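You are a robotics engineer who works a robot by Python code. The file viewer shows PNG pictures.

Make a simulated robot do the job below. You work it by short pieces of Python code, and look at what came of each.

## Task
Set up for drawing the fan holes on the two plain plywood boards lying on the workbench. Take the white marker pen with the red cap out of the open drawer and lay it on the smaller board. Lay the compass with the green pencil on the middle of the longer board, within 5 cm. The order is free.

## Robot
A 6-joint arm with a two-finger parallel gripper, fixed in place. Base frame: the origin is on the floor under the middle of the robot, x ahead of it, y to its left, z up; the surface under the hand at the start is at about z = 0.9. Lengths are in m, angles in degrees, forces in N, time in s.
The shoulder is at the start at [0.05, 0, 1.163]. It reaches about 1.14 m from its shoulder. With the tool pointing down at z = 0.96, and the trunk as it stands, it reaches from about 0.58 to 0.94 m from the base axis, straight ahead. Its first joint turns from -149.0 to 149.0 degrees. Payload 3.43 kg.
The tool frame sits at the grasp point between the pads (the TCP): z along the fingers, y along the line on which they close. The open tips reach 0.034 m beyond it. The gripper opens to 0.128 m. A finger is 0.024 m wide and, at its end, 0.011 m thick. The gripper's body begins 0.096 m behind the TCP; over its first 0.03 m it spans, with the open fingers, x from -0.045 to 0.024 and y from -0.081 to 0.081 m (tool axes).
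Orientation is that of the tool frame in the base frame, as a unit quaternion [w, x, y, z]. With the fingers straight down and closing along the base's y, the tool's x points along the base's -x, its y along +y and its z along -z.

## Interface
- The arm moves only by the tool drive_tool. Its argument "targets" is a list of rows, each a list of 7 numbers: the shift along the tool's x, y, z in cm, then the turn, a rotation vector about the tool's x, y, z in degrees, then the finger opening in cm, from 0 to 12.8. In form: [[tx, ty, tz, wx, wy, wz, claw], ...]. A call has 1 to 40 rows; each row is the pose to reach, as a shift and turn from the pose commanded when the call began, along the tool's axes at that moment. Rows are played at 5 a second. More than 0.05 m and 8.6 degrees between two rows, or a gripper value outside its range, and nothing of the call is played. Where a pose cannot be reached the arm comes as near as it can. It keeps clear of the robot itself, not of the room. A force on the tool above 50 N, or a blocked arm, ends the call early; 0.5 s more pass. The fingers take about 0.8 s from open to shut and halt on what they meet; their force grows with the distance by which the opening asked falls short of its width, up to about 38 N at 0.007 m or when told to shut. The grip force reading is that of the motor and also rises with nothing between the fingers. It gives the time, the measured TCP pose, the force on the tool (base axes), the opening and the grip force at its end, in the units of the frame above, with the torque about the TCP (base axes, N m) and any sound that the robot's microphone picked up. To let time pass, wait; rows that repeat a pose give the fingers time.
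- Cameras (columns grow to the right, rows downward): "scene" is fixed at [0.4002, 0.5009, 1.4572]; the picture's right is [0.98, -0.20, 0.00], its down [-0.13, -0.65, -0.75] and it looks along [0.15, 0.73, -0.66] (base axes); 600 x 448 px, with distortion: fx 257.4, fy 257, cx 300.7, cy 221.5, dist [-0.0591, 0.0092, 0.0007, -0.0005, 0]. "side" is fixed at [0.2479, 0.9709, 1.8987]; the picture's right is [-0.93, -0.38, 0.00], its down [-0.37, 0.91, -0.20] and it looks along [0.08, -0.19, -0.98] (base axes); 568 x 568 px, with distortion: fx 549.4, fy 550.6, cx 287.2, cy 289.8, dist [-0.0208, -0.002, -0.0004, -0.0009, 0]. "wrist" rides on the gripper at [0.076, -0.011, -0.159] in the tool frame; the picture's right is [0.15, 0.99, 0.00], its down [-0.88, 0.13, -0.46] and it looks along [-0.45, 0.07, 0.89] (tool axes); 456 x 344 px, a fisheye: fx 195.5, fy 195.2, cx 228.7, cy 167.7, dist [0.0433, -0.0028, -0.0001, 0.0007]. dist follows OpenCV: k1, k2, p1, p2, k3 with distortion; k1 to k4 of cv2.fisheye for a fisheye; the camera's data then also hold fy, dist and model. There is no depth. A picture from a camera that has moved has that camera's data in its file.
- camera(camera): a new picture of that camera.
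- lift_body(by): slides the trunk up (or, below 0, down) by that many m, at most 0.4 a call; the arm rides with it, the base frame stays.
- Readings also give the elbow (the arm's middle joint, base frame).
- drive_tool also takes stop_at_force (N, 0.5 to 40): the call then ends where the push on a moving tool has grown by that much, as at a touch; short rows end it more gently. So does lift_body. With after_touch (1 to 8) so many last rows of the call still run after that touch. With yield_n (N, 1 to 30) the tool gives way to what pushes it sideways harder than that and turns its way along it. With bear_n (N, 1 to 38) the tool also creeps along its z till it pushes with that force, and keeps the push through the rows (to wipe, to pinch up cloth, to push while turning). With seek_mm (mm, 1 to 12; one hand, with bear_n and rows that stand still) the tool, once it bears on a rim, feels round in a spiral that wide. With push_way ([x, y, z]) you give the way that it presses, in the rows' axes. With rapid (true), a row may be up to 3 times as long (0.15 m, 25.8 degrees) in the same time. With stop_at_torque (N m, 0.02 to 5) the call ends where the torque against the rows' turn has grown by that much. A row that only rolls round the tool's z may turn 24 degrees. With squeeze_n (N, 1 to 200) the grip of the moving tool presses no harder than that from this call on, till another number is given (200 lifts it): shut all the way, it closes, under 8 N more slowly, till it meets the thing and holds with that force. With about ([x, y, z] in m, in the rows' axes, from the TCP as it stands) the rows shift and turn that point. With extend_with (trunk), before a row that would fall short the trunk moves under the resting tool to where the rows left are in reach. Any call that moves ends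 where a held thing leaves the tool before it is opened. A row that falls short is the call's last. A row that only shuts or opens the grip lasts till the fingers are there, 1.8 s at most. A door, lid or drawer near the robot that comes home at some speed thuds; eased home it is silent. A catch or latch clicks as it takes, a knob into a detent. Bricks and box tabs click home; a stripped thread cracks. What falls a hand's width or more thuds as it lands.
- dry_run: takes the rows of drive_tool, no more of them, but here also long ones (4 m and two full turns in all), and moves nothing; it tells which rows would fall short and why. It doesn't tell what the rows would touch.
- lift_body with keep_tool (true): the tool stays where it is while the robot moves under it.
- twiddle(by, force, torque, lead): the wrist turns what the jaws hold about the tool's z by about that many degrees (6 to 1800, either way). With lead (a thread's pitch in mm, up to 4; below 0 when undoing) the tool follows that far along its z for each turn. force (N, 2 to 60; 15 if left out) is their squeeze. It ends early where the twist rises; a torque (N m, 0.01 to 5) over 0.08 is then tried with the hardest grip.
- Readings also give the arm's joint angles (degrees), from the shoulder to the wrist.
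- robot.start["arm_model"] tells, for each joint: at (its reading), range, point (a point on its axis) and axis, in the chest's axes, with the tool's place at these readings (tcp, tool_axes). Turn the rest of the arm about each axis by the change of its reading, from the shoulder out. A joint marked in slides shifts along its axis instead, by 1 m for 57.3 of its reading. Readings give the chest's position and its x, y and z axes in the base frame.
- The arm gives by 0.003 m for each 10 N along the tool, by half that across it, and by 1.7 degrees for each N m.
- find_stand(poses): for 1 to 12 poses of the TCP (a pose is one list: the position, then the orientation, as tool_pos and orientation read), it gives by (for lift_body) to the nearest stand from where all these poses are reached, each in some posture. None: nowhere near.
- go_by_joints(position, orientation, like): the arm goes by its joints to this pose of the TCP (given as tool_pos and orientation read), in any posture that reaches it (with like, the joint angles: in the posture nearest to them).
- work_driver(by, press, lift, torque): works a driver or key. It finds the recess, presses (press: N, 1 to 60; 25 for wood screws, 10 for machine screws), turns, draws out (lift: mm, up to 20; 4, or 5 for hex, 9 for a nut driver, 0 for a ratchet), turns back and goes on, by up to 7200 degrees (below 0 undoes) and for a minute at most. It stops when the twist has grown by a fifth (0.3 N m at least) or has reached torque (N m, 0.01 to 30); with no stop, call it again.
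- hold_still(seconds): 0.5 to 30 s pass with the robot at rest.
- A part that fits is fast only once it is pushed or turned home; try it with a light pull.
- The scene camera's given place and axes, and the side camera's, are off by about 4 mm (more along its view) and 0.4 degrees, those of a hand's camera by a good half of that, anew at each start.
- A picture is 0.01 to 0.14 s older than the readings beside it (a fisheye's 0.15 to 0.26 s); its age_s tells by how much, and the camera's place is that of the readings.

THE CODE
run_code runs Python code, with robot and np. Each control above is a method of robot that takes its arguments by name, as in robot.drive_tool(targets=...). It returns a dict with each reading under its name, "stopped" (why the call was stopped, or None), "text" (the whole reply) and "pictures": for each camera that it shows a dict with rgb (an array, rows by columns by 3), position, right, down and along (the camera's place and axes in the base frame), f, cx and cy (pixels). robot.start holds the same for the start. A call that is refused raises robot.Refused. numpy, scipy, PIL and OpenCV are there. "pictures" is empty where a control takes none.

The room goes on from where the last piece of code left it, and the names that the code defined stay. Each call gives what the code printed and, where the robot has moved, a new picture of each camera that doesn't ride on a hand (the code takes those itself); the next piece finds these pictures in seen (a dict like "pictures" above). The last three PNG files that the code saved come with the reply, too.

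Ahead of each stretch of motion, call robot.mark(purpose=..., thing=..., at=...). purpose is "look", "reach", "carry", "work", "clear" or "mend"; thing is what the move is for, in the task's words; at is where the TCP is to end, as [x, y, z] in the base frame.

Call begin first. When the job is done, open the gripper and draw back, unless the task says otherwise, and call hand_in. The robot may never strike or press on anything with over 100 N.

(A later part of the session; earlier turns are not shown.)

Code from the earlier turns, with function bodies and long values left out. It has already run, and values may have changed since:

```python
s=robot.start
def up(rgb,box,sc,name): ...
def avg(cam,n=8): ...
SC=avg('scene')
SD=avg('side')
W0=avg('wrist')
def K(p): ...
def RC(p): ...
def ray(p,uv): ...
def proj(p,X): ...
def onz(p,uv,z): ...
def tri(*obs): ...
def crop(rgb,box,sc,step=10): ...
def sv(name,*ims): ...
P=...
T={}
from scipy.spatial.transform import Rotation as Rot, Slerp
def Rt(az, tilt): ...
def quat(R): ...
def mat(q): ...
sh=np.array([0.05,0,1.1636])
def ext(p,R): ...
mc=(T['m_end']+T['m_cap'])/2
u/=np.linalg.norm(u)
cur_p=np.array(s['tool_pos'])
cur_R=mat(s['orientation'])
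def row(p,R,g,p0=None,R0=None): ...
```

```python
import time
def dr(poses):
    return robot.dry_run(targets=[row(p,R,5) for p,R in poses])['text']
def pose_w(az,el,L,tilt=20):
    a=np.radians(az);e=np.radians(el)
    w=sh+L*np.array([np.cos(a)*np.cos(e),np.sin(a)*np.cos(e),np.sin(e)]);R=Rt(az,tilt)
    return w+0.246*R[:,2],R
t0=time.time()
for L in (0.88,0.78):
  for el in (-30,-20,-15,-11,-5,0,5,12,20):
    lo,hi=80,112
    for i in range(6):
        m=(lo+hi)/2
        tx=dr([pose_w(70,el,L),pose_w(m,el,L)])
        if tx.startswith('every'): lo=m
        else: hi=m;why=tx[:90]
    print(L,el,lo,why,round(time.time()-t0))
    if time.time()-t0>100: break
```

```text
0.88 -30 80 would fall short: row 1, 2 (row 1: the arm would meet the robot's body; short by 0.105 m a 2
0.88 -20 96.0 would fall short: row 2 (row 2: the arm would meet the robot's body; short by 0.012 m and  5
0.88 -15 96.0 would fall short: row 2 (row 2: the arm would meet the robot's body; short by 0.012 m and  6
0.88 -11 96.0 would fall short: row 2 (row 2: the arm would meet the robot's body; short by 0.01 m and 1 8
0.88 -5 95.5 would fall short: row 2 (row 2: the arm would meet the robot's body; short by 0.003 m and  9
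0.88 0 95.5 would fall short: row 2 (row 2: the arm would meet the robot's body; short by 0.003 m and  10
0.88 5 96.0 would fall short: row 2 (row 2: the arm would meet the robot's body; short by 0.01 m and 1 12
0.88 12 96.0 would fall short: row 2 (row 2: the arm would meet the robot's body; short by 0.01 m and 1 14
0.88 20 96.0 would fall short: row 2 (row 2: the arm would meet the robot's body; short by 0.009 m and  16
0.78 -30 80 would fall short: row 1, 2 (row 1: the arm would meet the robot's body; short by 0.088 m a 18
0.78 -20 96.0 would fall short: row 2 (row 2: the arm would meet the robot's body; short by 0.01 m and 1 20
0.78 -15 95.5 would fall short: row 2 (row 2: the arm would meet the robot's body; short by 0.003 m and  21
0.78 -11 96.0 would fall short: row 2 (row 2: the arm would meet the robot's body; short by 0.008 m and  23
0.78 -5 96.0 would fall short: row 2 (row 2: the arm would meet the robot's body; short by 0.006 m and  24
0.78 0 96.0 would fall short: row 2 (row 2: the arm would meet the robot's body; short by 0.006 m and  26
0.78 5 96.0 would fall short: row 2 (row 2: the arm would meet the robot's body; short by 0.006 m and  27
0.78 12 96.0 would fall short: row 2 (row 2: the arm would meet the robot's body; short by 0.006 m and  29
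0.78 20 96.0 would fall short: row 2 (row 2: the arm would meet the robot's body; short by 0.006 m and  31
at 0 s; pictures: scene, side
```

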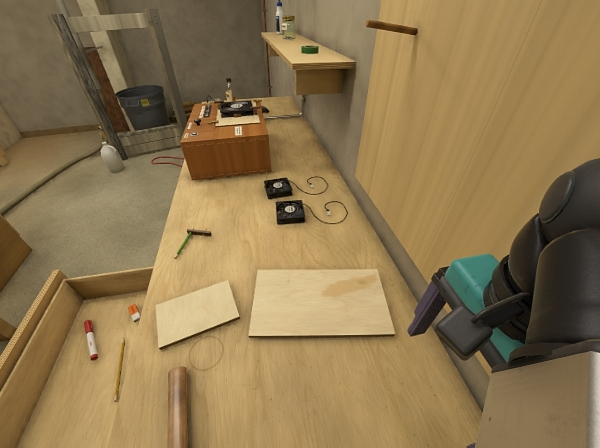

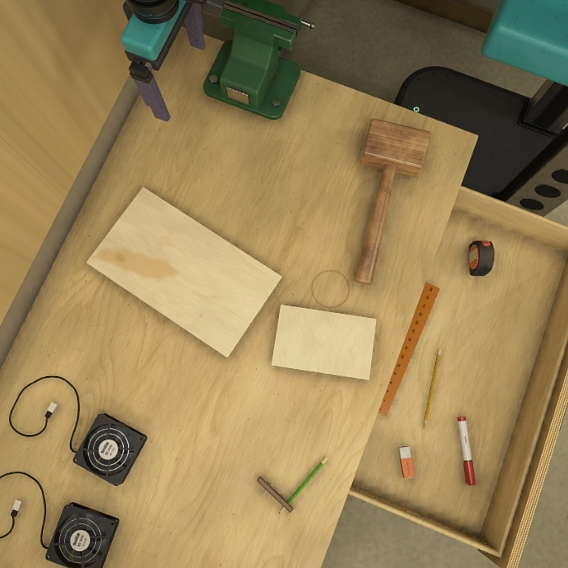

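```python
from scipy.special import comb
def bez(C,t):
    C=np.array(C,float);n=len(C)-1
    return sum(comb(n,i)*(1-t)**(n-i)*t**i*C[i] for i in range(n+1))
def Rl(az,tilt,phi=0):
    a=np.radians(az);return Rot.from_rotvec(np.radians(phi)*np.array([np.cos(a),np.sin(a),0])).as_matrix()@Rt(az,tilt)
def waz(p,R):
    w=p-0.246*R[:,2]-sh;return np.degrees(np.arctan2(w[1],w[0]))
def plan(C,vmax=0.04,wmax=7.0,nmin=3):
    # C: Bezier control rows [x,y,z,az,tilt,phi,grip]; even pace with eased start and end
    ts=np.linspace(0,1,401);Q=np.array([bez(C,t) for t in ts]);Rs=Rot.from_matrix([Rl(*q[3:6]) for q in Q])
    c=np.maximum(np.linalg.norm(np.diff(Q[:,:3],axis=0),axis=1)/vmax,np.degrees((Rs[:-1].inv()*Rs[1:]).magnitude())/wmax)+1e-9
    S=np.r_[0,np.cumsum(c)]
    n=nmin
    while True:
        i=np.arange(n);v=np.minimum(1,np.minimum((i+.7)/3.2,(n-i-.4)/3.6))
        if v.sum()>=S[-1]:break
        n+=1
    ss=np.cumsum(v)/v.sum()*S[-1]
    return [bez(C,t) for t in np.interp(ss,S,ts)]
def rows_of(Q): return [[float(x) for x in row(q[:3],Rl(*q[3:6]),min(12.8,max(0,q[6])))] for q in Q]
tp=[[sx*.012,sy*.04,.034] for sx in(1,-1) for sy in (1,-1)]+[[x,y,z] for x in(-.045,.03) for y in(-.09,.09) for z in(-.096,-.17)]+[[.105,y,z] for y in(-.04,.02) for z in(-.14,-.2)]+[[x,y,-.26] for x in(-.05,.05) for y in(-.05,.05)]
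boxes={'bench':([.09,.34,0],[.76,3,.92]),'vise':([.42,.25,.9],[.64,.52,1.09]),'mallet':([.15,.38,.9],[.29,.72,.985]),'wall':([.76,0,0],[1,3,3]),'front':([-.25,.38,.7],[-.203,1.12,.88]),'dside':([-.25,1.06,.7],[.1,1.1,.85]),'floor':([-.25,.38,.6],[.1,1.1,.733])}
def check(Q):
    best={}
    for q in Q:
        R=Rl(*q[3:6]);X=q[:3]+np.array(tp)@R.T
        for k,(a,b) in boxes.items():
            d=np.linalg.norm(np.maximum(0,np.maximum(np.array(a)-X,X-np.array(b))),axis=1).min();best[k]=round(float(min(best.get(k,9),d)),3)
    print(len(Q),'rows; clear',best,'max az',round(max(waz(q[:3],Rl(*q[3:6])) for q in Q),2),'ext',[round(f(ext(q[:3],Rl(*q[3:6])) for q in Q),4) for f in(min,max)])
um=(T['m_cap']-T['m_end']);um[2]=0;um/=np.linalg.norm(um);azm=np.degrees(np.arctan2(um[1],um[0]))
corner=np.array([.012,0,.034])
g=mc-0.018*um; g[2]=0.735
for t,phi in ((45,0),(45,3),(45,4),(42,4),(47,2),(47,3),(50,0)):
    R=Rl(azm,t,phi);p=g-R@corner
    print(t,phi,p,round(waz(p,R),2),p-.246*R[:,2],dr([(p+[0,0,.25],R),(p,R)])[:90])
R=Rl(azm,45,3);pg=g-R@corner
pre=pg+[0,0,.075]
C=[[*cur_p,0,0,0,12.8],[.40,.78,1.126,50,18,0,9],[-.08,.88,1.15,azm,45,3,5],[*pre[:2],1.08,azm,45,3,5],[*pre,azm,45,3,5]]
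Q=plan(C);check(Q);print(np.array(Q));print(robot.dry_run(targets=rows_of(Q))['text'])
```

```text
45 0 [-0.1092  0.8896  0.7675] 96.03 [-0.0278  0.7359  0.9415] would fall short: row 2 (row 2: the arm would meet the robot's body; short by 0.161 m and 
45 3 [-0.1077  0.8904  0.7675] 95.26 [-0.0182  0.7409  0.9412] every row is in reach
45 4 [-0.1072  0.8906  0.7674] 95.0 [-0.015   0.7426  0.941 ] every row is in reach
42 4 [-0.108   0.8922  0.7682] 95.28 [-0.0196  0.7527  0.9506] every row is in reach
47 2 [-0.1077  0.8891  0.7669] 95.32 [-0.0183  0.7329  0.9346] every row is in reach
47 3 [-0.1072  0.8894  0.7669] 95.07 [-0.0152  0.7345  0.9345] every row is in reach
50 0 [-0.1079  0.8871  0.766 ] 95.52 [-0.0197  0.7206  0.9242] every row is in reach
28 rows; clear {'bench': 0.05, 'vise': 0.009, 'mallet': 0.104, 'wall': 0.118, 'front': 0.044, 'dside': 0.123, 'floor': 0.075} max az 95.26 ext [np.float64(0.7111), np.float64(0.8127)]
[[  0.5935   0.5693   1.1261   1.4003   0.5048   0.0009  12.6939]
 [  0.5793   0.5835   1.1262   4.7994   1.7361   0.0098  12.439 ]
 [  0.5556   0.6048   1.1264  10.1938   3.7053   0.0418  12.0415]
 [  0.5258   0.6284   1.1268  16.5819   6.0579   0.104   11.5801]
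 [  0.4943   0.6507   1.1272  22.9663   8.4281   0.1887  11.1276]
 [  0.4616   0.6716   1.1276  29.3328  10.8081   0.2923  10.6839]
 [  0.428    0.6912   1.1279  35.6236  13.1739   0.4113  10.2519]
 [  0.3938   0.7097   1.1281  41.8336  15.5215   0.5431   9.831 ]
 [  0.3591   0.7272   1.128   47.9641  17.8498   0.6859   9.4204]
 [  0.3239   0.7437   1.1277  54.0165  20.1579   0.8382   9.0194]
 [  0.2883   0.7594   1.1269  59.9913  22.4451   0.9986   8.6275]
 [  0.2525   0.7744   1.1256  65.8882  24.7103   1.1662   8.2442]
 [  0.2163   0.7886   1.1237  71.7055  26.9522   1.3399   7.8694]
 [  0.18     0.8022   1.121   77.4392  29.1685   1.519    7.503 ]
 [  0.1436   0.8152   1.1172  83.0816  31.3556   1.7026   7.1453]
 [  0.1071   0.8276   1.1121  88.6193  33.5081   1.8896   6.7968]
 [  0.0707   0.8394   1.1051  94.028   35.6159   2.0787   6.459 ]
 [  0.0347   0.8506   1.0956  99.2625  37.661    2.268    6.1345]
 [ -0.0004   0.861    1.0824 104.2363  39.6093   2.4535   5.8284]
 [ -0.0334   0.8704   1.0642 108.7785  41.3929   2.6283   5.5509]
 [ -0.062    0.8782   1.0393 112.5838  42.8909   2.7791   5.3201]
 [ -0.0836   0.8839   1.0075 115.3014  43.9632   2.8897   5.1564]
 [ -0.0969   0.8874   0.9713 116.8731  44.5846   2.9552   5.0623]
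 [ -0.1039   0.8893   0.9331 117.6076  44.8756   2.9864   5.0186]
 [ -0.1068   0.8901   0.8943 117.8697  44.9796   2.9978   5.003 ]
 [ -0.1076   0.8903   0.8662 117.9166  44.9982   2.9998   5.0003]
 [ -0.1077   0.8904   0.849  117.9211  45.       3.       5.    ]
 [ -0.1077   0.8904   0.8425 117.9212  45.       3.       5.    ]]
every row is in reach
at 0 s; pictures: scene, side
```

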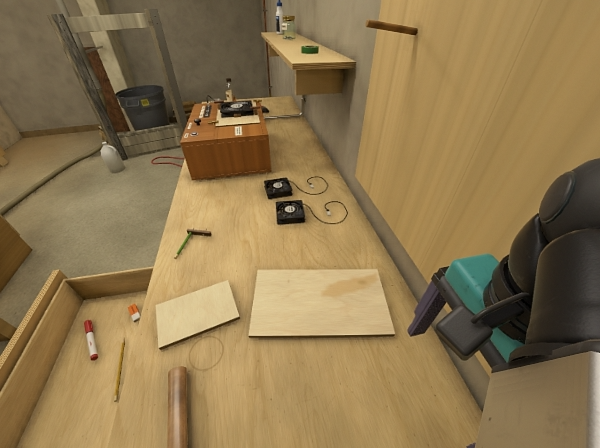

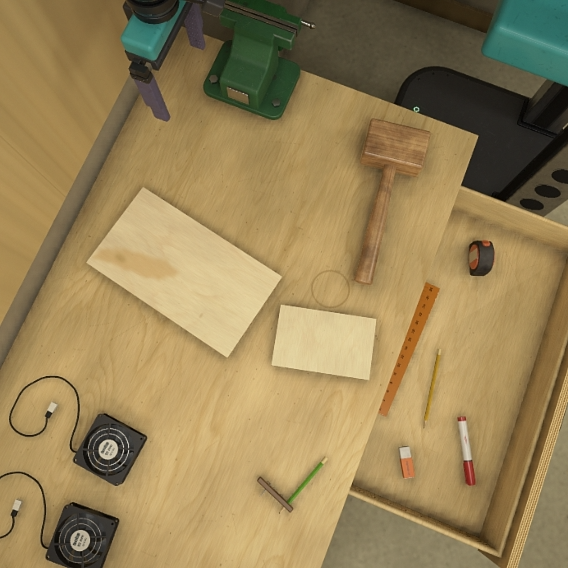

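```python
LOG=[]
def go(Q,**kw):
    global cur_p,cur_R,cur_q,last
    r=robot.drive_tool(targets=rows_of(Q),**kw);last=r
    cur_q=np.array(Q[-1],float);cur_p=cur_q[:3].copy();cur_R=Rl(*cur_q[3:6])
    print(r['text']);print('stopped',r['stopped'],'err',np.array(r['tool_pos'])-cur_p,np.degrees(Rot.from_matrix(cur_R.T@mat(r['orientation'])).as_rotvec()))
    return r
def snap():
    d={'r':last,'wrist':avg('wrist',6),'scene':avg('scene',6),'side':avg('side',6)};LOG.append(d);return d
R=Rl(azm,45,4);pg=g+[-.003,.001,0]-R@corner
pre=pg+[0,0,.07]
C=[[*cur_p,0,0,0,12.8],[.40,.80,1.126,50,18,0,9],[-.08,.88,1.16,azm,45,4,4.5],[*pre[:2],1.08,azm,45,4,4.5],[*pre,azm,45,4,4.5]]
Q=plan(C);check(Q);tx=robot.dry_run(targets=rows_of(Q))['text'];print(tx)
if tx.startswith('every'):
    robot.mark(purpose='reach',thing='white marker pen with the red cap',at=[float(x) for x in pg])
    go(Q);D=snap()
    im=D['wrist']['rgb'];sv('a.png',crop(im,(0,0,456,344),3,20))
    print({k:proj(D['wrist'],T[k]) for k in ('m_end','m_cap','m_ring','m_logo','ypen_tip','drw_floor')})
```

```text
28 rows; clear {'bench': 0.05, 'vise': 0.01, 'mallet': 0.105, 'wall': 0.118, 'front': 0.041, 'dside': 0.121, 'floor': 0.069} max az 95.23 ext [np.float64(0.7178), np.float64(0.8131)]
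every row is in reach
t: 6.1
tool_pos: [-0.1109, 0.891, 0.837]
orientation: [-0.172, 0.784, -0.488, -0.343]
wrist_force: [-0.3, 0.0, -0.5]
wrist_torque: [0.04, 0.01, 0.04]
gripper_width: 0.0441
gripper_force: 0.0
joint angles: [-95.3, 78.5, 0.0, 13.8, 29.2, -40.3, -36.9]
elbow: [-0.0087, 0.6442, 1.0275]
joints allow a turn about the tool's z of: [210.0, -130.0]
trunk travel left (down, up): [-0.638, 0.072]
chest position: [-0.0004, 0.0003, 1.1636]
chest axes: [[1.0, 0.0, 0.0002], [0.0, 1.0, 0.0], [-0.0002, 0.0, 1.0]]
stopped None err [-0.0007 -0.0006 -0.0004] [ 0.3141 -0.0171 -0.0665]
{'m_end': array([[235.4309,  60.9861]]), 'm_cap': array([[224.1891, 124.2626]]), 'm_ring': array([[227.1417, 108.4932]]), 'm_logo': array([[229.3722,  94.7827]]), 'ypen_tip': array([[160.2795,  63.834 ]]), 'drw_floor': array([[221.1784, 149.9817]])}
at 6 s; pictures: scene, side, a.png
```

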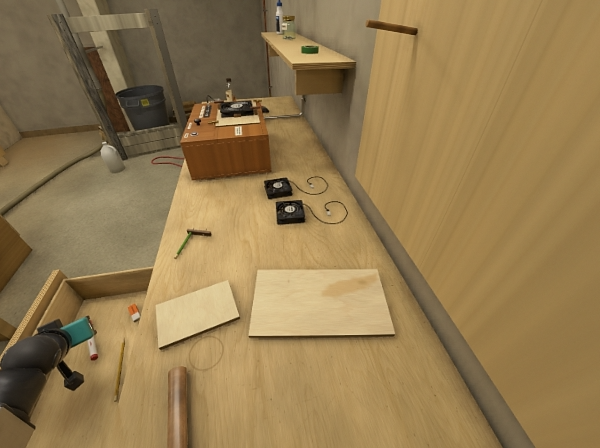

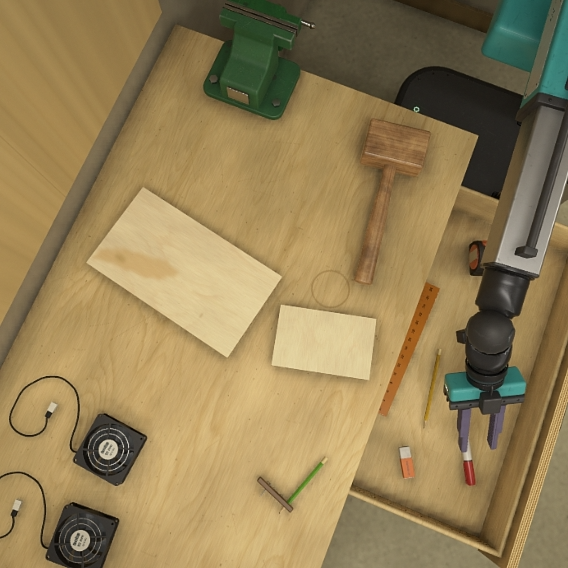

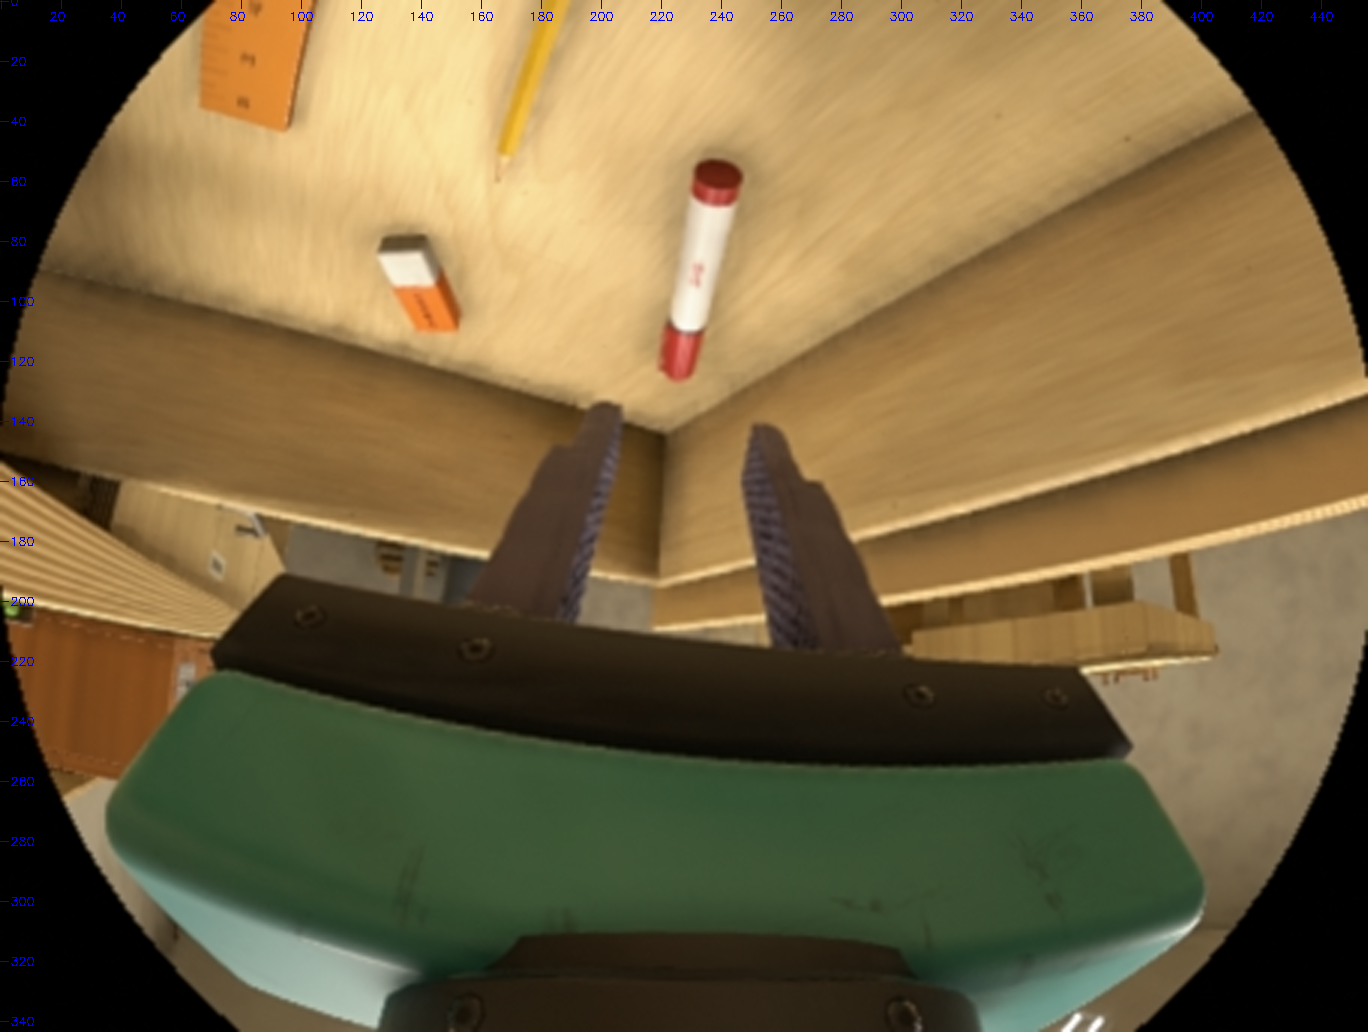

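```python
W1=D['wrist']
sv('a.png',crop(W1['rgb'],(60,25,280,175),6,10))
sv('b.png',crop(D['side']['rgb'],(440,400,515,490),9),crop(SD['rgb'],(370,400,440,490),9))
sv('c.png',crop(SC['rgb'],(60,270,150,370),9),crop(SD['rgb'],(460,500,530,568),9))
def tool_pt(r,v): return np.array(r['tool_pos'])+mat(r['orientation'])@np.array(v)
for sx in (1,-1):
  for sy in (1,-1):
    X=tool_pt(last,[sx*.012,sy*last['gripper_width']/2,.034]);print(sx,sy,proj(SD,X),proj(SC,X),proj(W1,X))
```

```text
1 1 [[487.9681 442.8842]] [[ 68.4867 338.3103]] [[251.1751 140.7627]]
1 -1 [[465.0736 445.1253]] [[ 87.3957 329.0882]] [[209.6492 134.9406]]
-1 1 [[492.0387 452.7774]] [[ 64.4103 330.116 ]] [[247.008  161.0466]]
-1 -1 [[468.7081 455.0509]] [[ 83.4515 321.1034]] [[207.2769 155.7478]]
at 6 s; pictures: a.png, b.png, c.png
```

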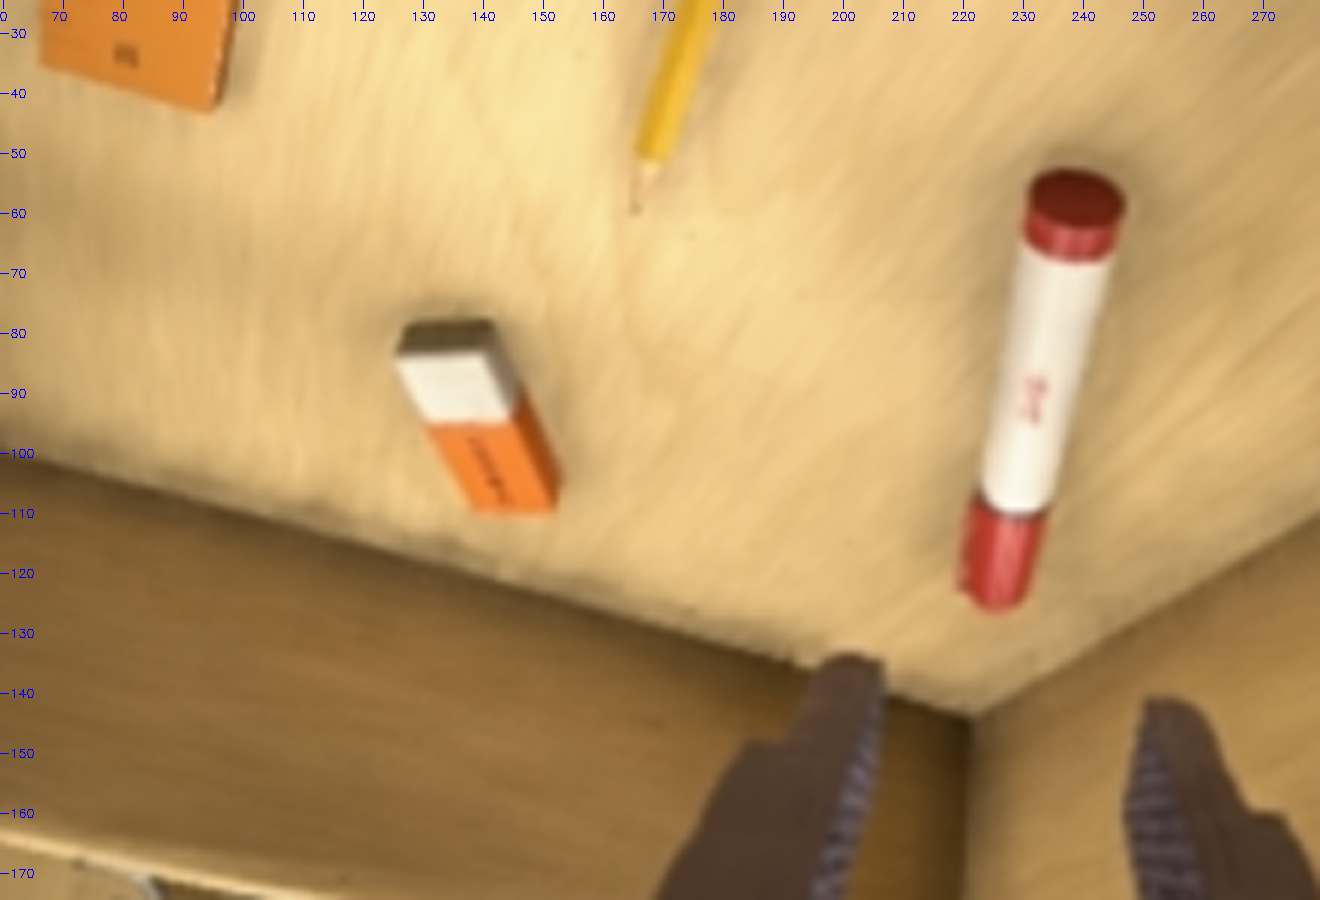

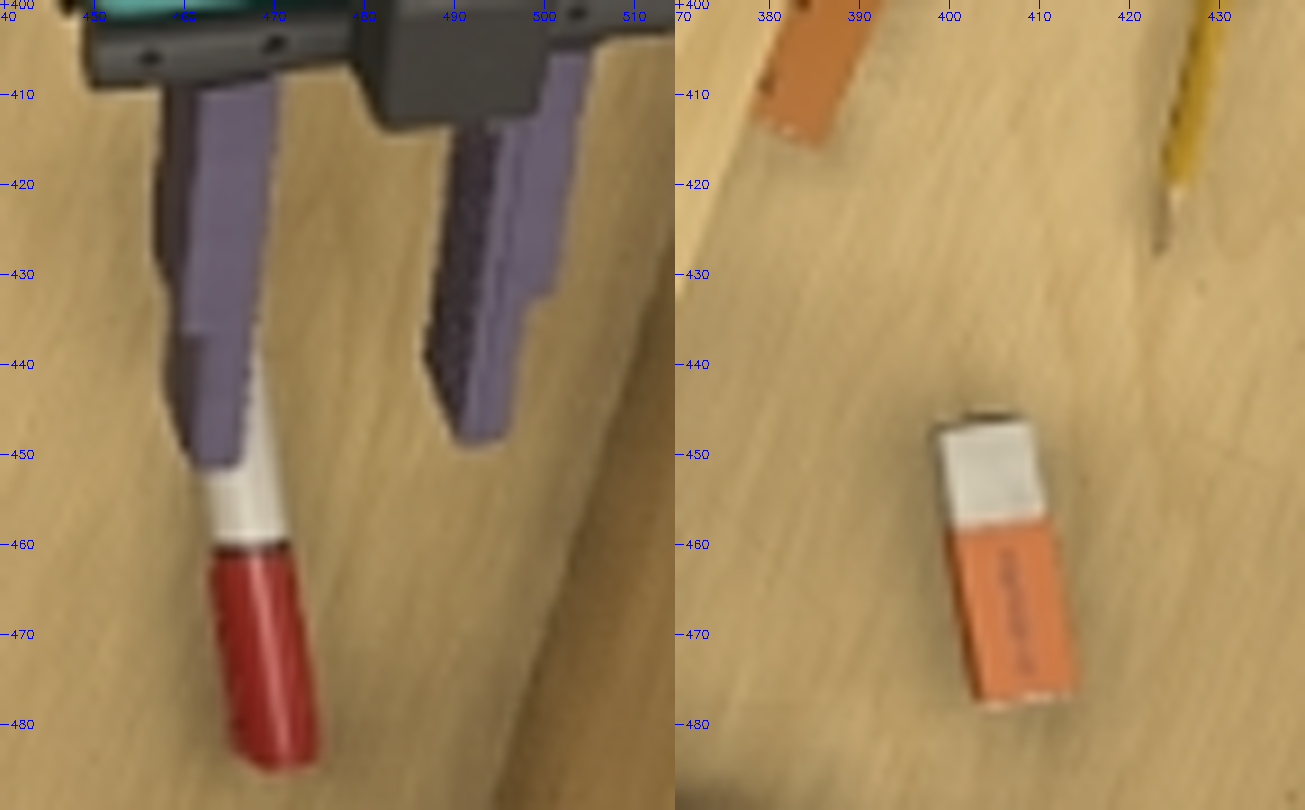

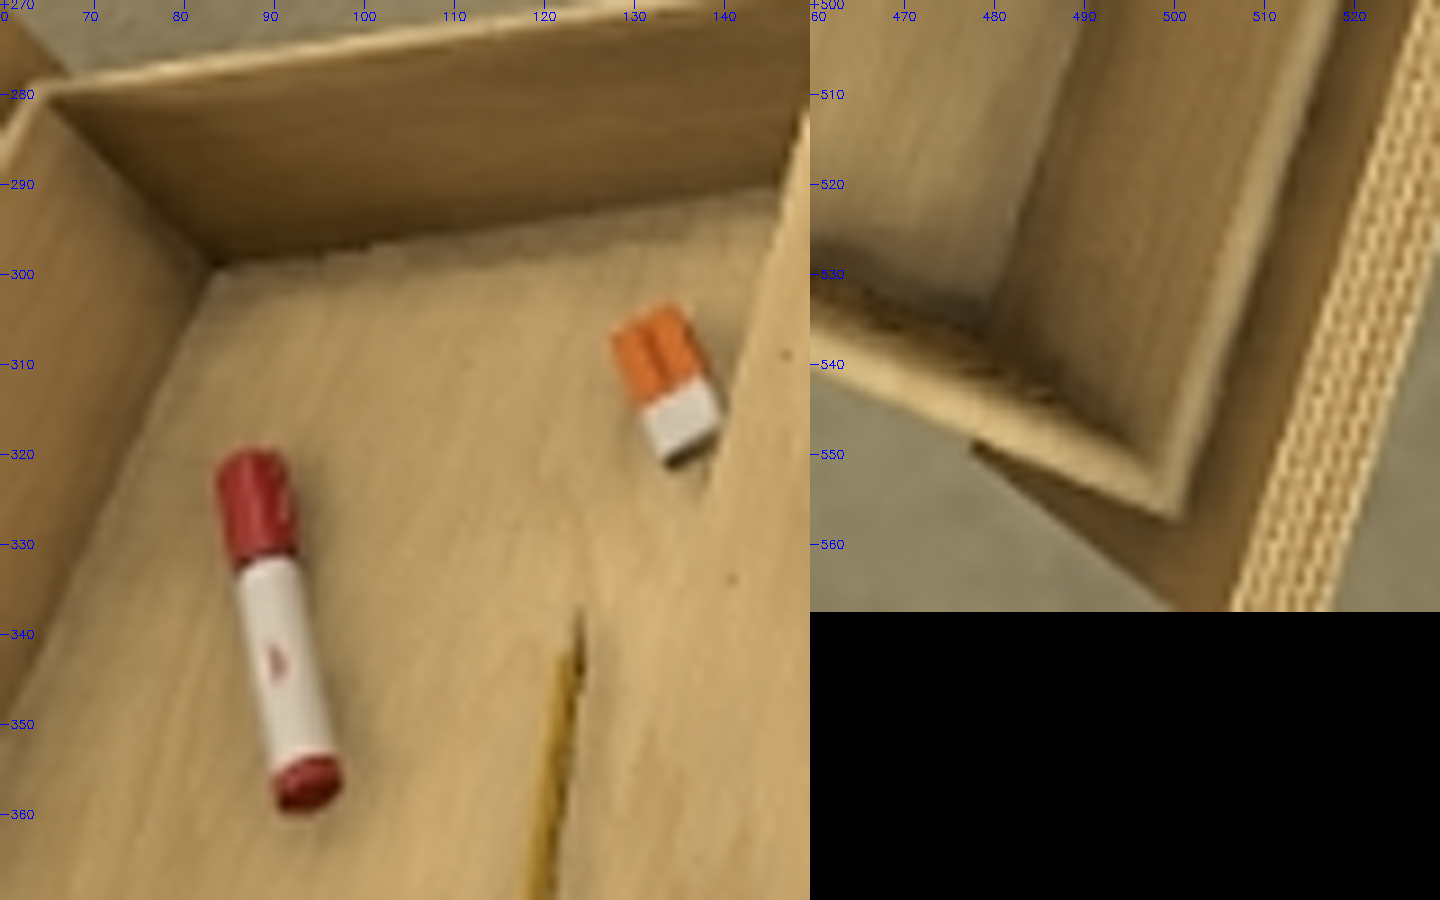

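```python
from scipy.optimize import least_squares
CAM={'SD':SD,'SC':SC,'W0':W0,'W1':W1}
RD={0:s,1:LOG[0]['r']}
OBS={k:{'SD':a,'SC':b} for k,(a,b) in P.items() if k not in('drw_corner_in','drw_floor','m_cap','m_ring')}
OBS['L1']={'SD':(142.5,186.3),'SC':(394.5,333.8)}
OBS['L2']={'SD':(281.5,276.2),'SC':(248.2,335.4),'W0':(349.7,11.5)}
OBS['L3']={'SD':(227,357.2),'SC':(257,269.2),'W0':(405.7,57.5)}
OBS['L4']={'SD':(85.5,261.8),'SC':(377,268.6),'W0':(349.3,173.3)}
OBS['S1']={'SD':(280.5,304.2),'SC':(239.3,316.2),'W0':(370,13.7)}
OBS['S2']={'SD':(375.7,318.5),'SC':(158.2,347.4)}
OBS['S3']={'SD':(368.7,379.7),'SC':(155,304.5)}
OBS['S4']={'SD':(271,364.7),'SC':(227.3,279.5)}
OBS['m_end']={'SD':(461,416.7),'SC':(94,357.8),'W1':(238.8,57.4)}
OBS['m_logo']['W1']=(232,91.3)
OBS['ypen_tip']={'SD':(423.2,427.8),'SC':(124,337),'W1':(165.1,60.2)}
OBS['drw_floor']={'SD':(479,533.5),'SC':(83.6,299.3),'W1':(221.5,144)}
OBS['drw_top']={'SD':(498,552.3),'SC':(64.7,280.3),'W1':(219.3,192)}
OBS['e1']={'SD':(398.9,447.4),'SC':(139.8,316.5),'W1':(125.4,83.5)}
OBS['e2']={'SD':(408.9,446.3),'SC':(133.3,320.3),'W1':(140.7,83)}
OBS['e3']={'SD':(414.4,476.6),'SC':(127.4,306.5),'W1':(151.7,110.2)}
OBS['e4']={'SD':(404,477.9),'SC':(134,303.2),'W1':(138.3,110)}
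FOBS=[('SD',0,1,-1,(202.7,49.7)),('SD',0,-1,-1,(190,44.5)),('SC',0,1,1,(410,336)),('SC',0,-1,1,(424,332.7)),
('W0',0,1,-1,(167.3,129.7)),('W0',0,-1,1,(283.5,165.5)),('W0',0,-1,-1,(167,149.5)),('W0',0,1,1,(289,147.3)),
('SD',1,1,1,(486.4,439.3)),('SD',1,-1,1,(490.5,449)),('SD',1,-1,-1,(466.3,451.5)),('W1',1,1,1,(250.5,140.7)),('W1',1,1,-1,(206.8,134.3)),('W1',1,-1,1,(246.5,160))]
def adj(p,d):
    q=dict(p);R=RC(p);q['position']=p['position']+R@d[:3];R=R@Rot.from_rotvec(d[3:]).as_matrix();q['right'],q['down'],q['along']=R.T;return q
def camd(n,x): return x[0:6] if n=='SD' else x[6:12] if n=='SC' else x[12:18]
ZC=[]
def ba():
    keys=list(OBS);X0=np.array([tri(*[(CAM[c],uv) for c,uv in OBS[k].items()])[0] for k in keys])
    def res(x):
        cams={n:adj(p,camd(n,x)) for n,p in CAM.items()};X=dict(zip(keys,x[21:].reshape(-1,3)));r=[]
        a=np.radians(.4)
        r+=list(x[:21]/np.array([.004,.004,.007,a,a,a]*2+[.0025,.0025,.003,a*.6,a*.6,a*.6]+[.001,.002,.001]))
        for k in keys:
            for c,uv in OBS[k].items(): r+=list((proj(cams[c],X[k])[0]-uv)/.5)
        for c,i,sx,sy,uv in FOBS:
            r+=list((proj(cams[c],tool_pt(RD[i],[sx*(.012+x[18]),sy*(RD[i]['gripper_width']/2+x[19]),.034+x[20]]))[0]-uv)/.7)
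        for grp in (['L1','L2','L3','L4'],['S1','S2','S3','S4'],['e1','e2','e3','e4'],['bar1','bar2']):
            z=np.array([X[k][2] for k in grp]);r+=list((z-z.mean())/.0004)
        for k,z,sg in ZC: r.append((X[k][2]-z)/sg)
        return np.array(r)
    o=least_squares(res,np.r_[np.zeros(21),X0.ravel()],loss='soft_l1',x_scale=.003,f_scale=1.5)
    sg=np.sqrt(np.diag(np.linalg.inv(o.jac.T@o.jac)))
    print('rms',np.sqrt(np.mean(o.fun**2)),o.x[:18].reshape(3,6),o.x[18:21])
    B=dict(zip(keys,o.x[21:].reshape(-1,3)))
    for k,e in zip(keys,sg[21:].reshape(-1,3)): print(k,B[k],e)
    return o.x,B
xb,B=ba()
SDa=adj(SD,xb[:6]);SCa=adj(SC,xb[6:12]);W1a=adj(W1,xb[12:18])
zm=B['m_end'][2]
print('cap',onz(SDa,(470.5,484),zm),onz(W1a,(225.8,123.5),zm),'dia',np.linalg.norm(onz(W1a,(230.8,56.5),zm)-onz(W1a,(246.9,58.5),zm)))
```

```text
rms 0.41835207985414363 [[-0.      0.0025  0.0002 -0.0023  0.004   0.0029]
 [-0.0003 -0.0008 -0.0001 -0.0029  0.0005 -0.0007]
 [ 0.0013  0.001   0.0018 -0.002   0.0042 -0.0001]] [-0.0006  0.0011 -0.0002]
m_end [-0.1028  0.8639  0.7327] [0.001  0.0012 0.002 ]
m_logo [-0.1221  0.9038  0.743 ] [0.001  0.0012 0.0016]
p_end [0.1462 1.0341 0.9041] [0.0011 0.0013 0.0027]
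p_ferr [0.1503 1.045  0.9056] [0.0011 0.0013 0.0027]
p_root [0.1791 1.1275 0.9073] [0.0011 0.0014 0.0029]
p_tip [0.1869 1.1489 0.9061] [0.0012 0.0015 0.0031]
nail [0.2284 1.1349 0.9088] [0.0011 0.0015 0.003 ]
bar1 [0.2415 1.1091 0.9155] [0.0011 0.0013 0.0023]
bar2 [0.1707 1.135  0.9155] [0.0011 0.0014 0.0023]
L1 [0.6503 0.7033 0.912 ] [0.0012 0.001  0.0019]
L2 [0.339  0.7651 0.9119] [0.0008 0.0009 0.0019]
L3 [0.3731 0.9398 0.912 ] [0.0009 0.0012 0.0019]
L4 [0.6853 0.8775 0.912 ] [0.0011 0.0013 0.0019]
S1 [0.3213 0.8145 0.9113] [0.0008 0.0009 0.0017]
S2 [0.1509 0.7739 0.9113] [0.001  0.0009 0.0017]
S3 [0.1242 0.8815 0.9113] [0.001  0.0011 0.0017]
S4 [0.2952 0.9223 0.9113] [0.0009 0.0011 0.0017]
ypen_end [-0.0176  0.7472  0.7231] [0.0014 0.0011 0.0032]
ypen_tip [-0.0387  0.9143  0.7278] [0.0007 0.0013 0.0017]
drw_floor [-0.2103  1.0682  0.7286] [0.0014 0.0015 0.0018]
drw_top [-0.2161  1.0774  0.8266] [0.0011 0.0014 0.0014]
e1 [-0.0033  0.9697  0.735 ] [0.0008 0.0012 0.0012]
e2 [-0.0218  0.9599  0.7349] [0.0008 0.0012 0.0013]
e3 [-0.0514  1.0127  0.7352] [0.0009 0.0013 0.0012]
e4 [-0.0326  1.0226  0.7352] [0.0009 0.0013 0.0013]
cap [-0.1638  0.9833  0.7327] [-0.1675  0.9869  0.7327] dia 0.016817410452141867
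at 6 s; pictures: none, as the robot has not moved
```

```python
me=np.array([-0.1028,0.8639,0.733]);mcap=np.array([-0.1648,0.984,0.733]);um=(mcap-me)/np.linalg.norm(mcap-me);azm=np.degrees(np.arctan2(um[1],um[0]));mc=(me+mcap)/2
g=mc-0.020*um;g[2]=0.7272
R=Rl(azm,47,4);pg=g-R@corner;print(azm,pg,waz(pg,R))
C=[cur_q,[*(pg+[0,0,.03]),azm,47,4,3.8],[*pg,azm,47,4,3.8]]
Q=[bez(C,t) for t in np.linspace(0,1,9)[1:]];check(Q);tx=robot.dry_run(targets=rows_of(Q))['text'];print(tx)
if tx.startswith('every'):
    robot.mark(purpose='reach',thing='white marker pen with the red cap',at=[float(x) for x in pg])
    go(Q,stop_at_force=4);D=snap()
    sv('a.png',crop(D['wrist']['rgb'],(130,50,330,230),5,10))
    Wa=adj(D['wrist'],xb[12:18]);print(proj(Wa,[me,mcap,mc-.02*um]))
```

```text
117.30443283183932 [-0.115   0.8924  0.7591] 95.57798303793854
8 rows; clear {'bench': 0.048, 'vise': 0.428, 'mallet': 0.106, 'wall': 0.715, 'front': 0.032, 'dside': 0.12, 'floor': 0.0} max az 95.58 ext [np.float64(0.7637), np.float64(0.7784)]
every row is in reach
t: 9.8
tool_pos: [-0.1139, 0.8924, 0.7607]
orientation: [-0.179, 0.777, -0.487, -0.357]
wrist_force: [-0.5, 0.4, 0.6]
wrist_torque: [0.04, -0.01, -0.02]
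gripper_width: 0.0381
gripper_force: 0.1
joint angles: [-95.5, 72.4, 0.0, 14.8, 35.5, -33.4, -43.4]
elbow: [-0.0153, 0.6416, 0.9565]
joints allow a turn about the tool's z of: [210.0, -130.0]
trunk travel left (down, up): [-0.638, 0.072]
chest position: [-0.0004, 0.0003, 1.1636]
chest axes: [[1.0, 0.0, 0.0003], [0.0, 1.0, 0.0], [-0.0003, 0.0, 1.0]]
stopped None err [0.0011 0.     0.0016] [-0.1882  0.0814 -0.1939]
[[234.268  116.6793]
 [221.5577 164.4658]
 [227.9492 140.2951]]
at 10 s; pictures: scene, side, a.png
```

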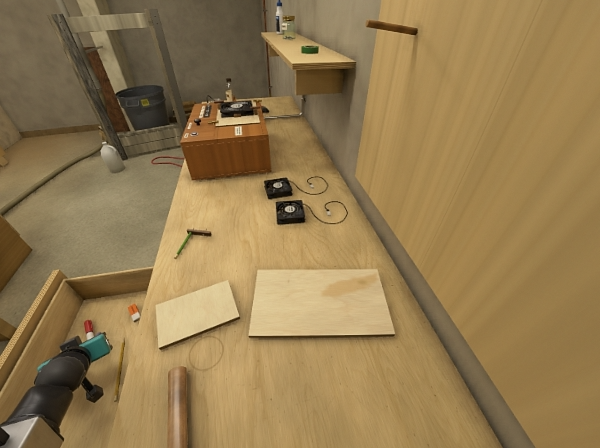

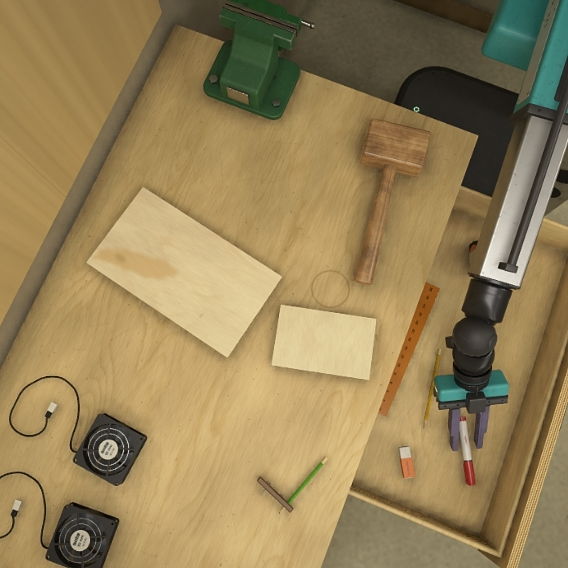

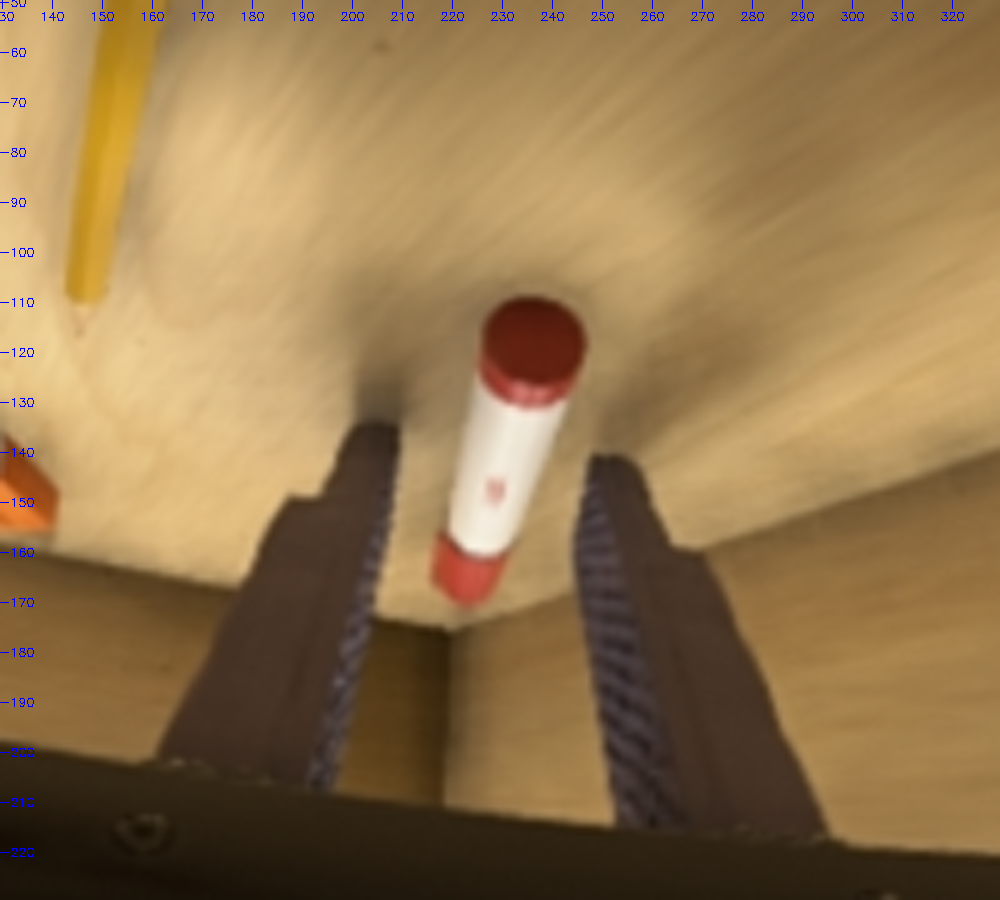

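```python
CAM['W2']=D['wrist'];RD[2]=last
OBS['m_end']['W2']=(236.2,117.6);OBS['m_logo']['W2']=(228.5,147.7);OBS['ypen_tip']['W2']=(145.5,117);OBS['drw_floor']['W2']=(220,175.5)
FOBS+=[('W2',2,1,1,(247.6,140.3)),('W2',2,1,-1,(209.5,134.4))]
xb,B=ba()
print('corner',tool_pt(last,corner),tool_pt(last,corner+[0,-.028,0]))
```

```text
rms 0.615573506338338 [[ 0.0002  0.0022 -0.0003 -0.0028  0.0039  0.0025]
 [-0.0003 -0.0007 -0.0005 -0.0022  0.0001 -0.0011]
 [-0.0002  0.0003  0.0022 -0.0039  0.009   0.0015]] [-0.0006  0.001  -0.0001]
m_end [-0.1029  0.8635  0.7335] [0.0008 0.0011 0.0011]
m_logo [-0.123   0.9041  0.742 ] [0.0009 0.0011 0.001 ]
p_end [0.1458 1.0342 0.9044] [0.0011 0.0012 0.0027]
p_ferr [0.1499 1.0451 0.9059] [0.0011 0.0013 0.0027]
p_root [0.1788 1.1276 0.9076] [0.0011 0.0014 0.0029]
p_tip [0.1865 1.1491 0.9065] [0.0012 0.0015 0.0031]
nail [0.228  1.1351 0.9092] [0.0011 0.0015 0.003 ]
bar1 [0.2411 1.1093 0.9159] [0.0011 0.0013 0.0023]
bar2 [0.1703 1.1352 0.9159] [0.0011 0.0013 0.0023]
L1 [0.6501 0.7035 0.9125] [0.0012 0.001  0.0019]
L2 [0.339  0.7652 0.9124] [0.0008 0.0009 0.0019]
L3 [0.3729 0.9401 0.9125] [0.0009 0.0012 0.0019]
L4 [0.6852 0.8779 0.9126] [0.0011 0.0013 0.0019]
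S1 [0.3212 0.8147 0.9115] [0.0008 0.0009 0.0017]
S2 [0.1506 0.7739 0.9115] [0.001  0.0009 0.0017]
S3 [0.1239 0.8816 0.9115] [0.001  0.001  0.0017]
S4 [0.2949 0.9225 0.9115] [0.0009 0.0011 0.0017]
ypen_end [-0.0179  0.7472  0.7231] [0.0014 0.001  0.0032]
ypen_tip [-0.0397  0.9143  0.7284] [0.0008 0.0012 0.0012]
drw_floor [-0.212   1.0684  0.7273] [0.0013 0.0015 0.0014]
drw_top [-0.2167  1.0775  0.8266] [0.0011 0.0013 0.0014]
e1 [-0.0037  0.9699  0.7349] [0.0008 0.0012 0.0012]
e2 [-0.0222  0.9601  0.7347] [0.0008 0.0012 0.0012]
e3 [-0.0519  1.0128  0.735 ] [0.0009 0.0013 0.0012]
e4 [-0.0331  1.0228  0.7351] [0.001  0.0013 0.0012]
corner [-0.1236  0.9061  0.7288] [-0.0988  0.9191  0.7268]
at 10 s; pictures: none, as the robot has not moved
```

```python
q=cur_q.copy();q[6]=0
go([q],squeeze_n=20);D=snap();RG=last
sv('a.png',crop(D['wrist']['rgb'],(130,50,330,230),5,10))
Sc=np.mean([B[k] for k in('S1','S2','S3','S4')],0);d=(B['S1']-B['S2'])+(B['S4']-B['S3']);azS=np.degrees(np.arctan2(d[1],d[0]))
Lc=np.mean([B[k] for k in('L1','L2','L3','L4')],0);print(Sc,azS,Lc)
mc[2]=0.734
off=mat(RG['orientation']).T@(mc-np.array(RG['tool_pos']));off[1]=0;print(off)
R=Rl(azS,47,4);pp=Sc+[0,0,.009]-R@off;print(pp,waz(pp,R),ext(pp,R))
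C=[cur_q,[*(cur_p+[.01,0,.22]),azm,47,4,0],[-.09,.89,1.10,azm-10,47,4,0],[pp[0]-.01,pp[1],1.10,azS,47,4,0],[*(pp+[0,0,.018]),azS,47,4,0]]
Q=plan(C,vmax=.036,wmax=6.5);check(Q);print(np.c_[np.array(Q),[waz(q[:3],Rl(*q[3:6])) for q in Q]]);print(robot.dry_run(targets=rows_of(Q))['text'])
```

```text
t: 11.3
tool_pos: [-0.1143, 0.8925, 0.7609]
orientation: [-0.179, 0.775, -0.489, -0.357]
wrist_force: [-0.4, 0.3, 0.3]
mean force: [0.25, 0.03, -0.05]
wrist_torque: [-0.01, 0.01, -0.02]
gripper_width: 0.0157
gripper_force: 17.1
joint angles: [-95.6, 72.4, 0.0, 14.8, 34.9, -33.2, -42.6]
elbow: [-0.0143, 0.6421, 0.9592]
joints allow a turn about the tool's z of: [210.0, -130.0]
trunk travel left (down, up): [-0.638, 0.072]
chest position: [-0.0004, 0.0003, 1.1636]
chest axes: [[1.0, 0.0, 0.0002], [0.0, 1.0, -0.0001], [-0.0002, 0.0001, 1.0]]
stopped None err [0.0007 0.0001 0.0018] [-0.0652  0.0408  0.0958]
[0.2227 0.8482 0.9115] 13.457403976103361 [0.5118 0.8217 0.9125]
[-0.0054  0.      0.0454]
[0.1872 0.8377 0.9474] 92.55773717752975 0.7867797939005946
24 rows; clear {'bench': 0.011, 'vise': 0.328, 'mallet': 0.035, 'wall': 0.532, 'front': 0.033, 'dside': 0.12, 'floor': 0.0} max az 96.66 ext [np.float64(0.7006), np.float64(0.7859)]
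[[ -0.1146   0.8924   0.7669 117.2994  47.       4.       0.      95.5514]
 [ -0.1137   0.8924   0.7859 117.2377  47.       4.       0.      95.4926]
 [ -0.1118   0.8923   0.816  116.9418  47.       4.       0.      95.4168]
 [ -0.1087   0.8919   0.8516 116.1274  47.       4.       0.      95.3561]
 [ -0.1038   0.8913   0.887  114.5697  47.       4.       0.      95.3316]
 [ -0.0963   0.8901   0.922  111.9441  47.       4.       0.      95.3533]
 [ -0.0849   0.8881   0.9558 107.8486  47.       4.       0.      95.4406]
 [ -0.0687   0.8852   0.987  101.9401  47.       4.       0.      95.619 ]
 [ -0.051    0.8819   1.0099  95.4826  47.       4.       0.      95.8492]
 [ -0.0331   0.8786   1.0261  89.0252  47.       4.       0.      96.089 ]
 [ -0.0153   0.8752   1.0379  82.5676  47.       4.       0.      96.3136]
 [  0.0027   0.8718   1.0464  76.1102  47.       4.       0.      96.4991]
 [  0.0208   0.8683   1.0522  69.6526  47.       4.       0.      96.6228]
 [  0.039    0.8649   1.0558  63.1951  47.       4.       0.      96.6639]
 [  0.0573   0.8614   1.0573  56.7377  47.       4.       0.      96.6042]
 [  0.0757   0.8579   1.0568  50.2802  47.       4.       0.      96.4283]
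 [  0.0943   0.8544   1.0543  43.8226  47.       4.       0.      96.1241]
 [  0.113    0.8509   1.0494  37.3652  47.       4.       0.      95.682 ]
 [  0.1319   0.8474   1.0416  30.9075  47.       4.       0.      95.0944]
 [  0.1512   0.8438   1.0296  24.4502  47.       4.       0.      94.353 ]
 [  0.171    0.8402   1.0095  17.9926  47.       4.       0.      93.4378]
 [  0.1829   0.8383   0.9868  14.4148  47.       4.       0.      92.8138]
 [  0.1866   0.8378   0.9714  13.527   47.       4.       0.      92.6001]
 [  0.1872   0.8377   0.9654  13.4574  47.       4.       0.      92.5577]]
would fall short: row 10, 11, 12, 13, 14, 15, 16, 17, 18, 19, 20, 21, 22, 23, 24 (row 10: the arm would meet the robot's body; short by 0.013 m and 4.0 degrees; another posture of the arm reaches the last pose; with extend_with the robot looks for a place from which the rows are in reach)
at 11 s; pictures: scene, side, a.png
```

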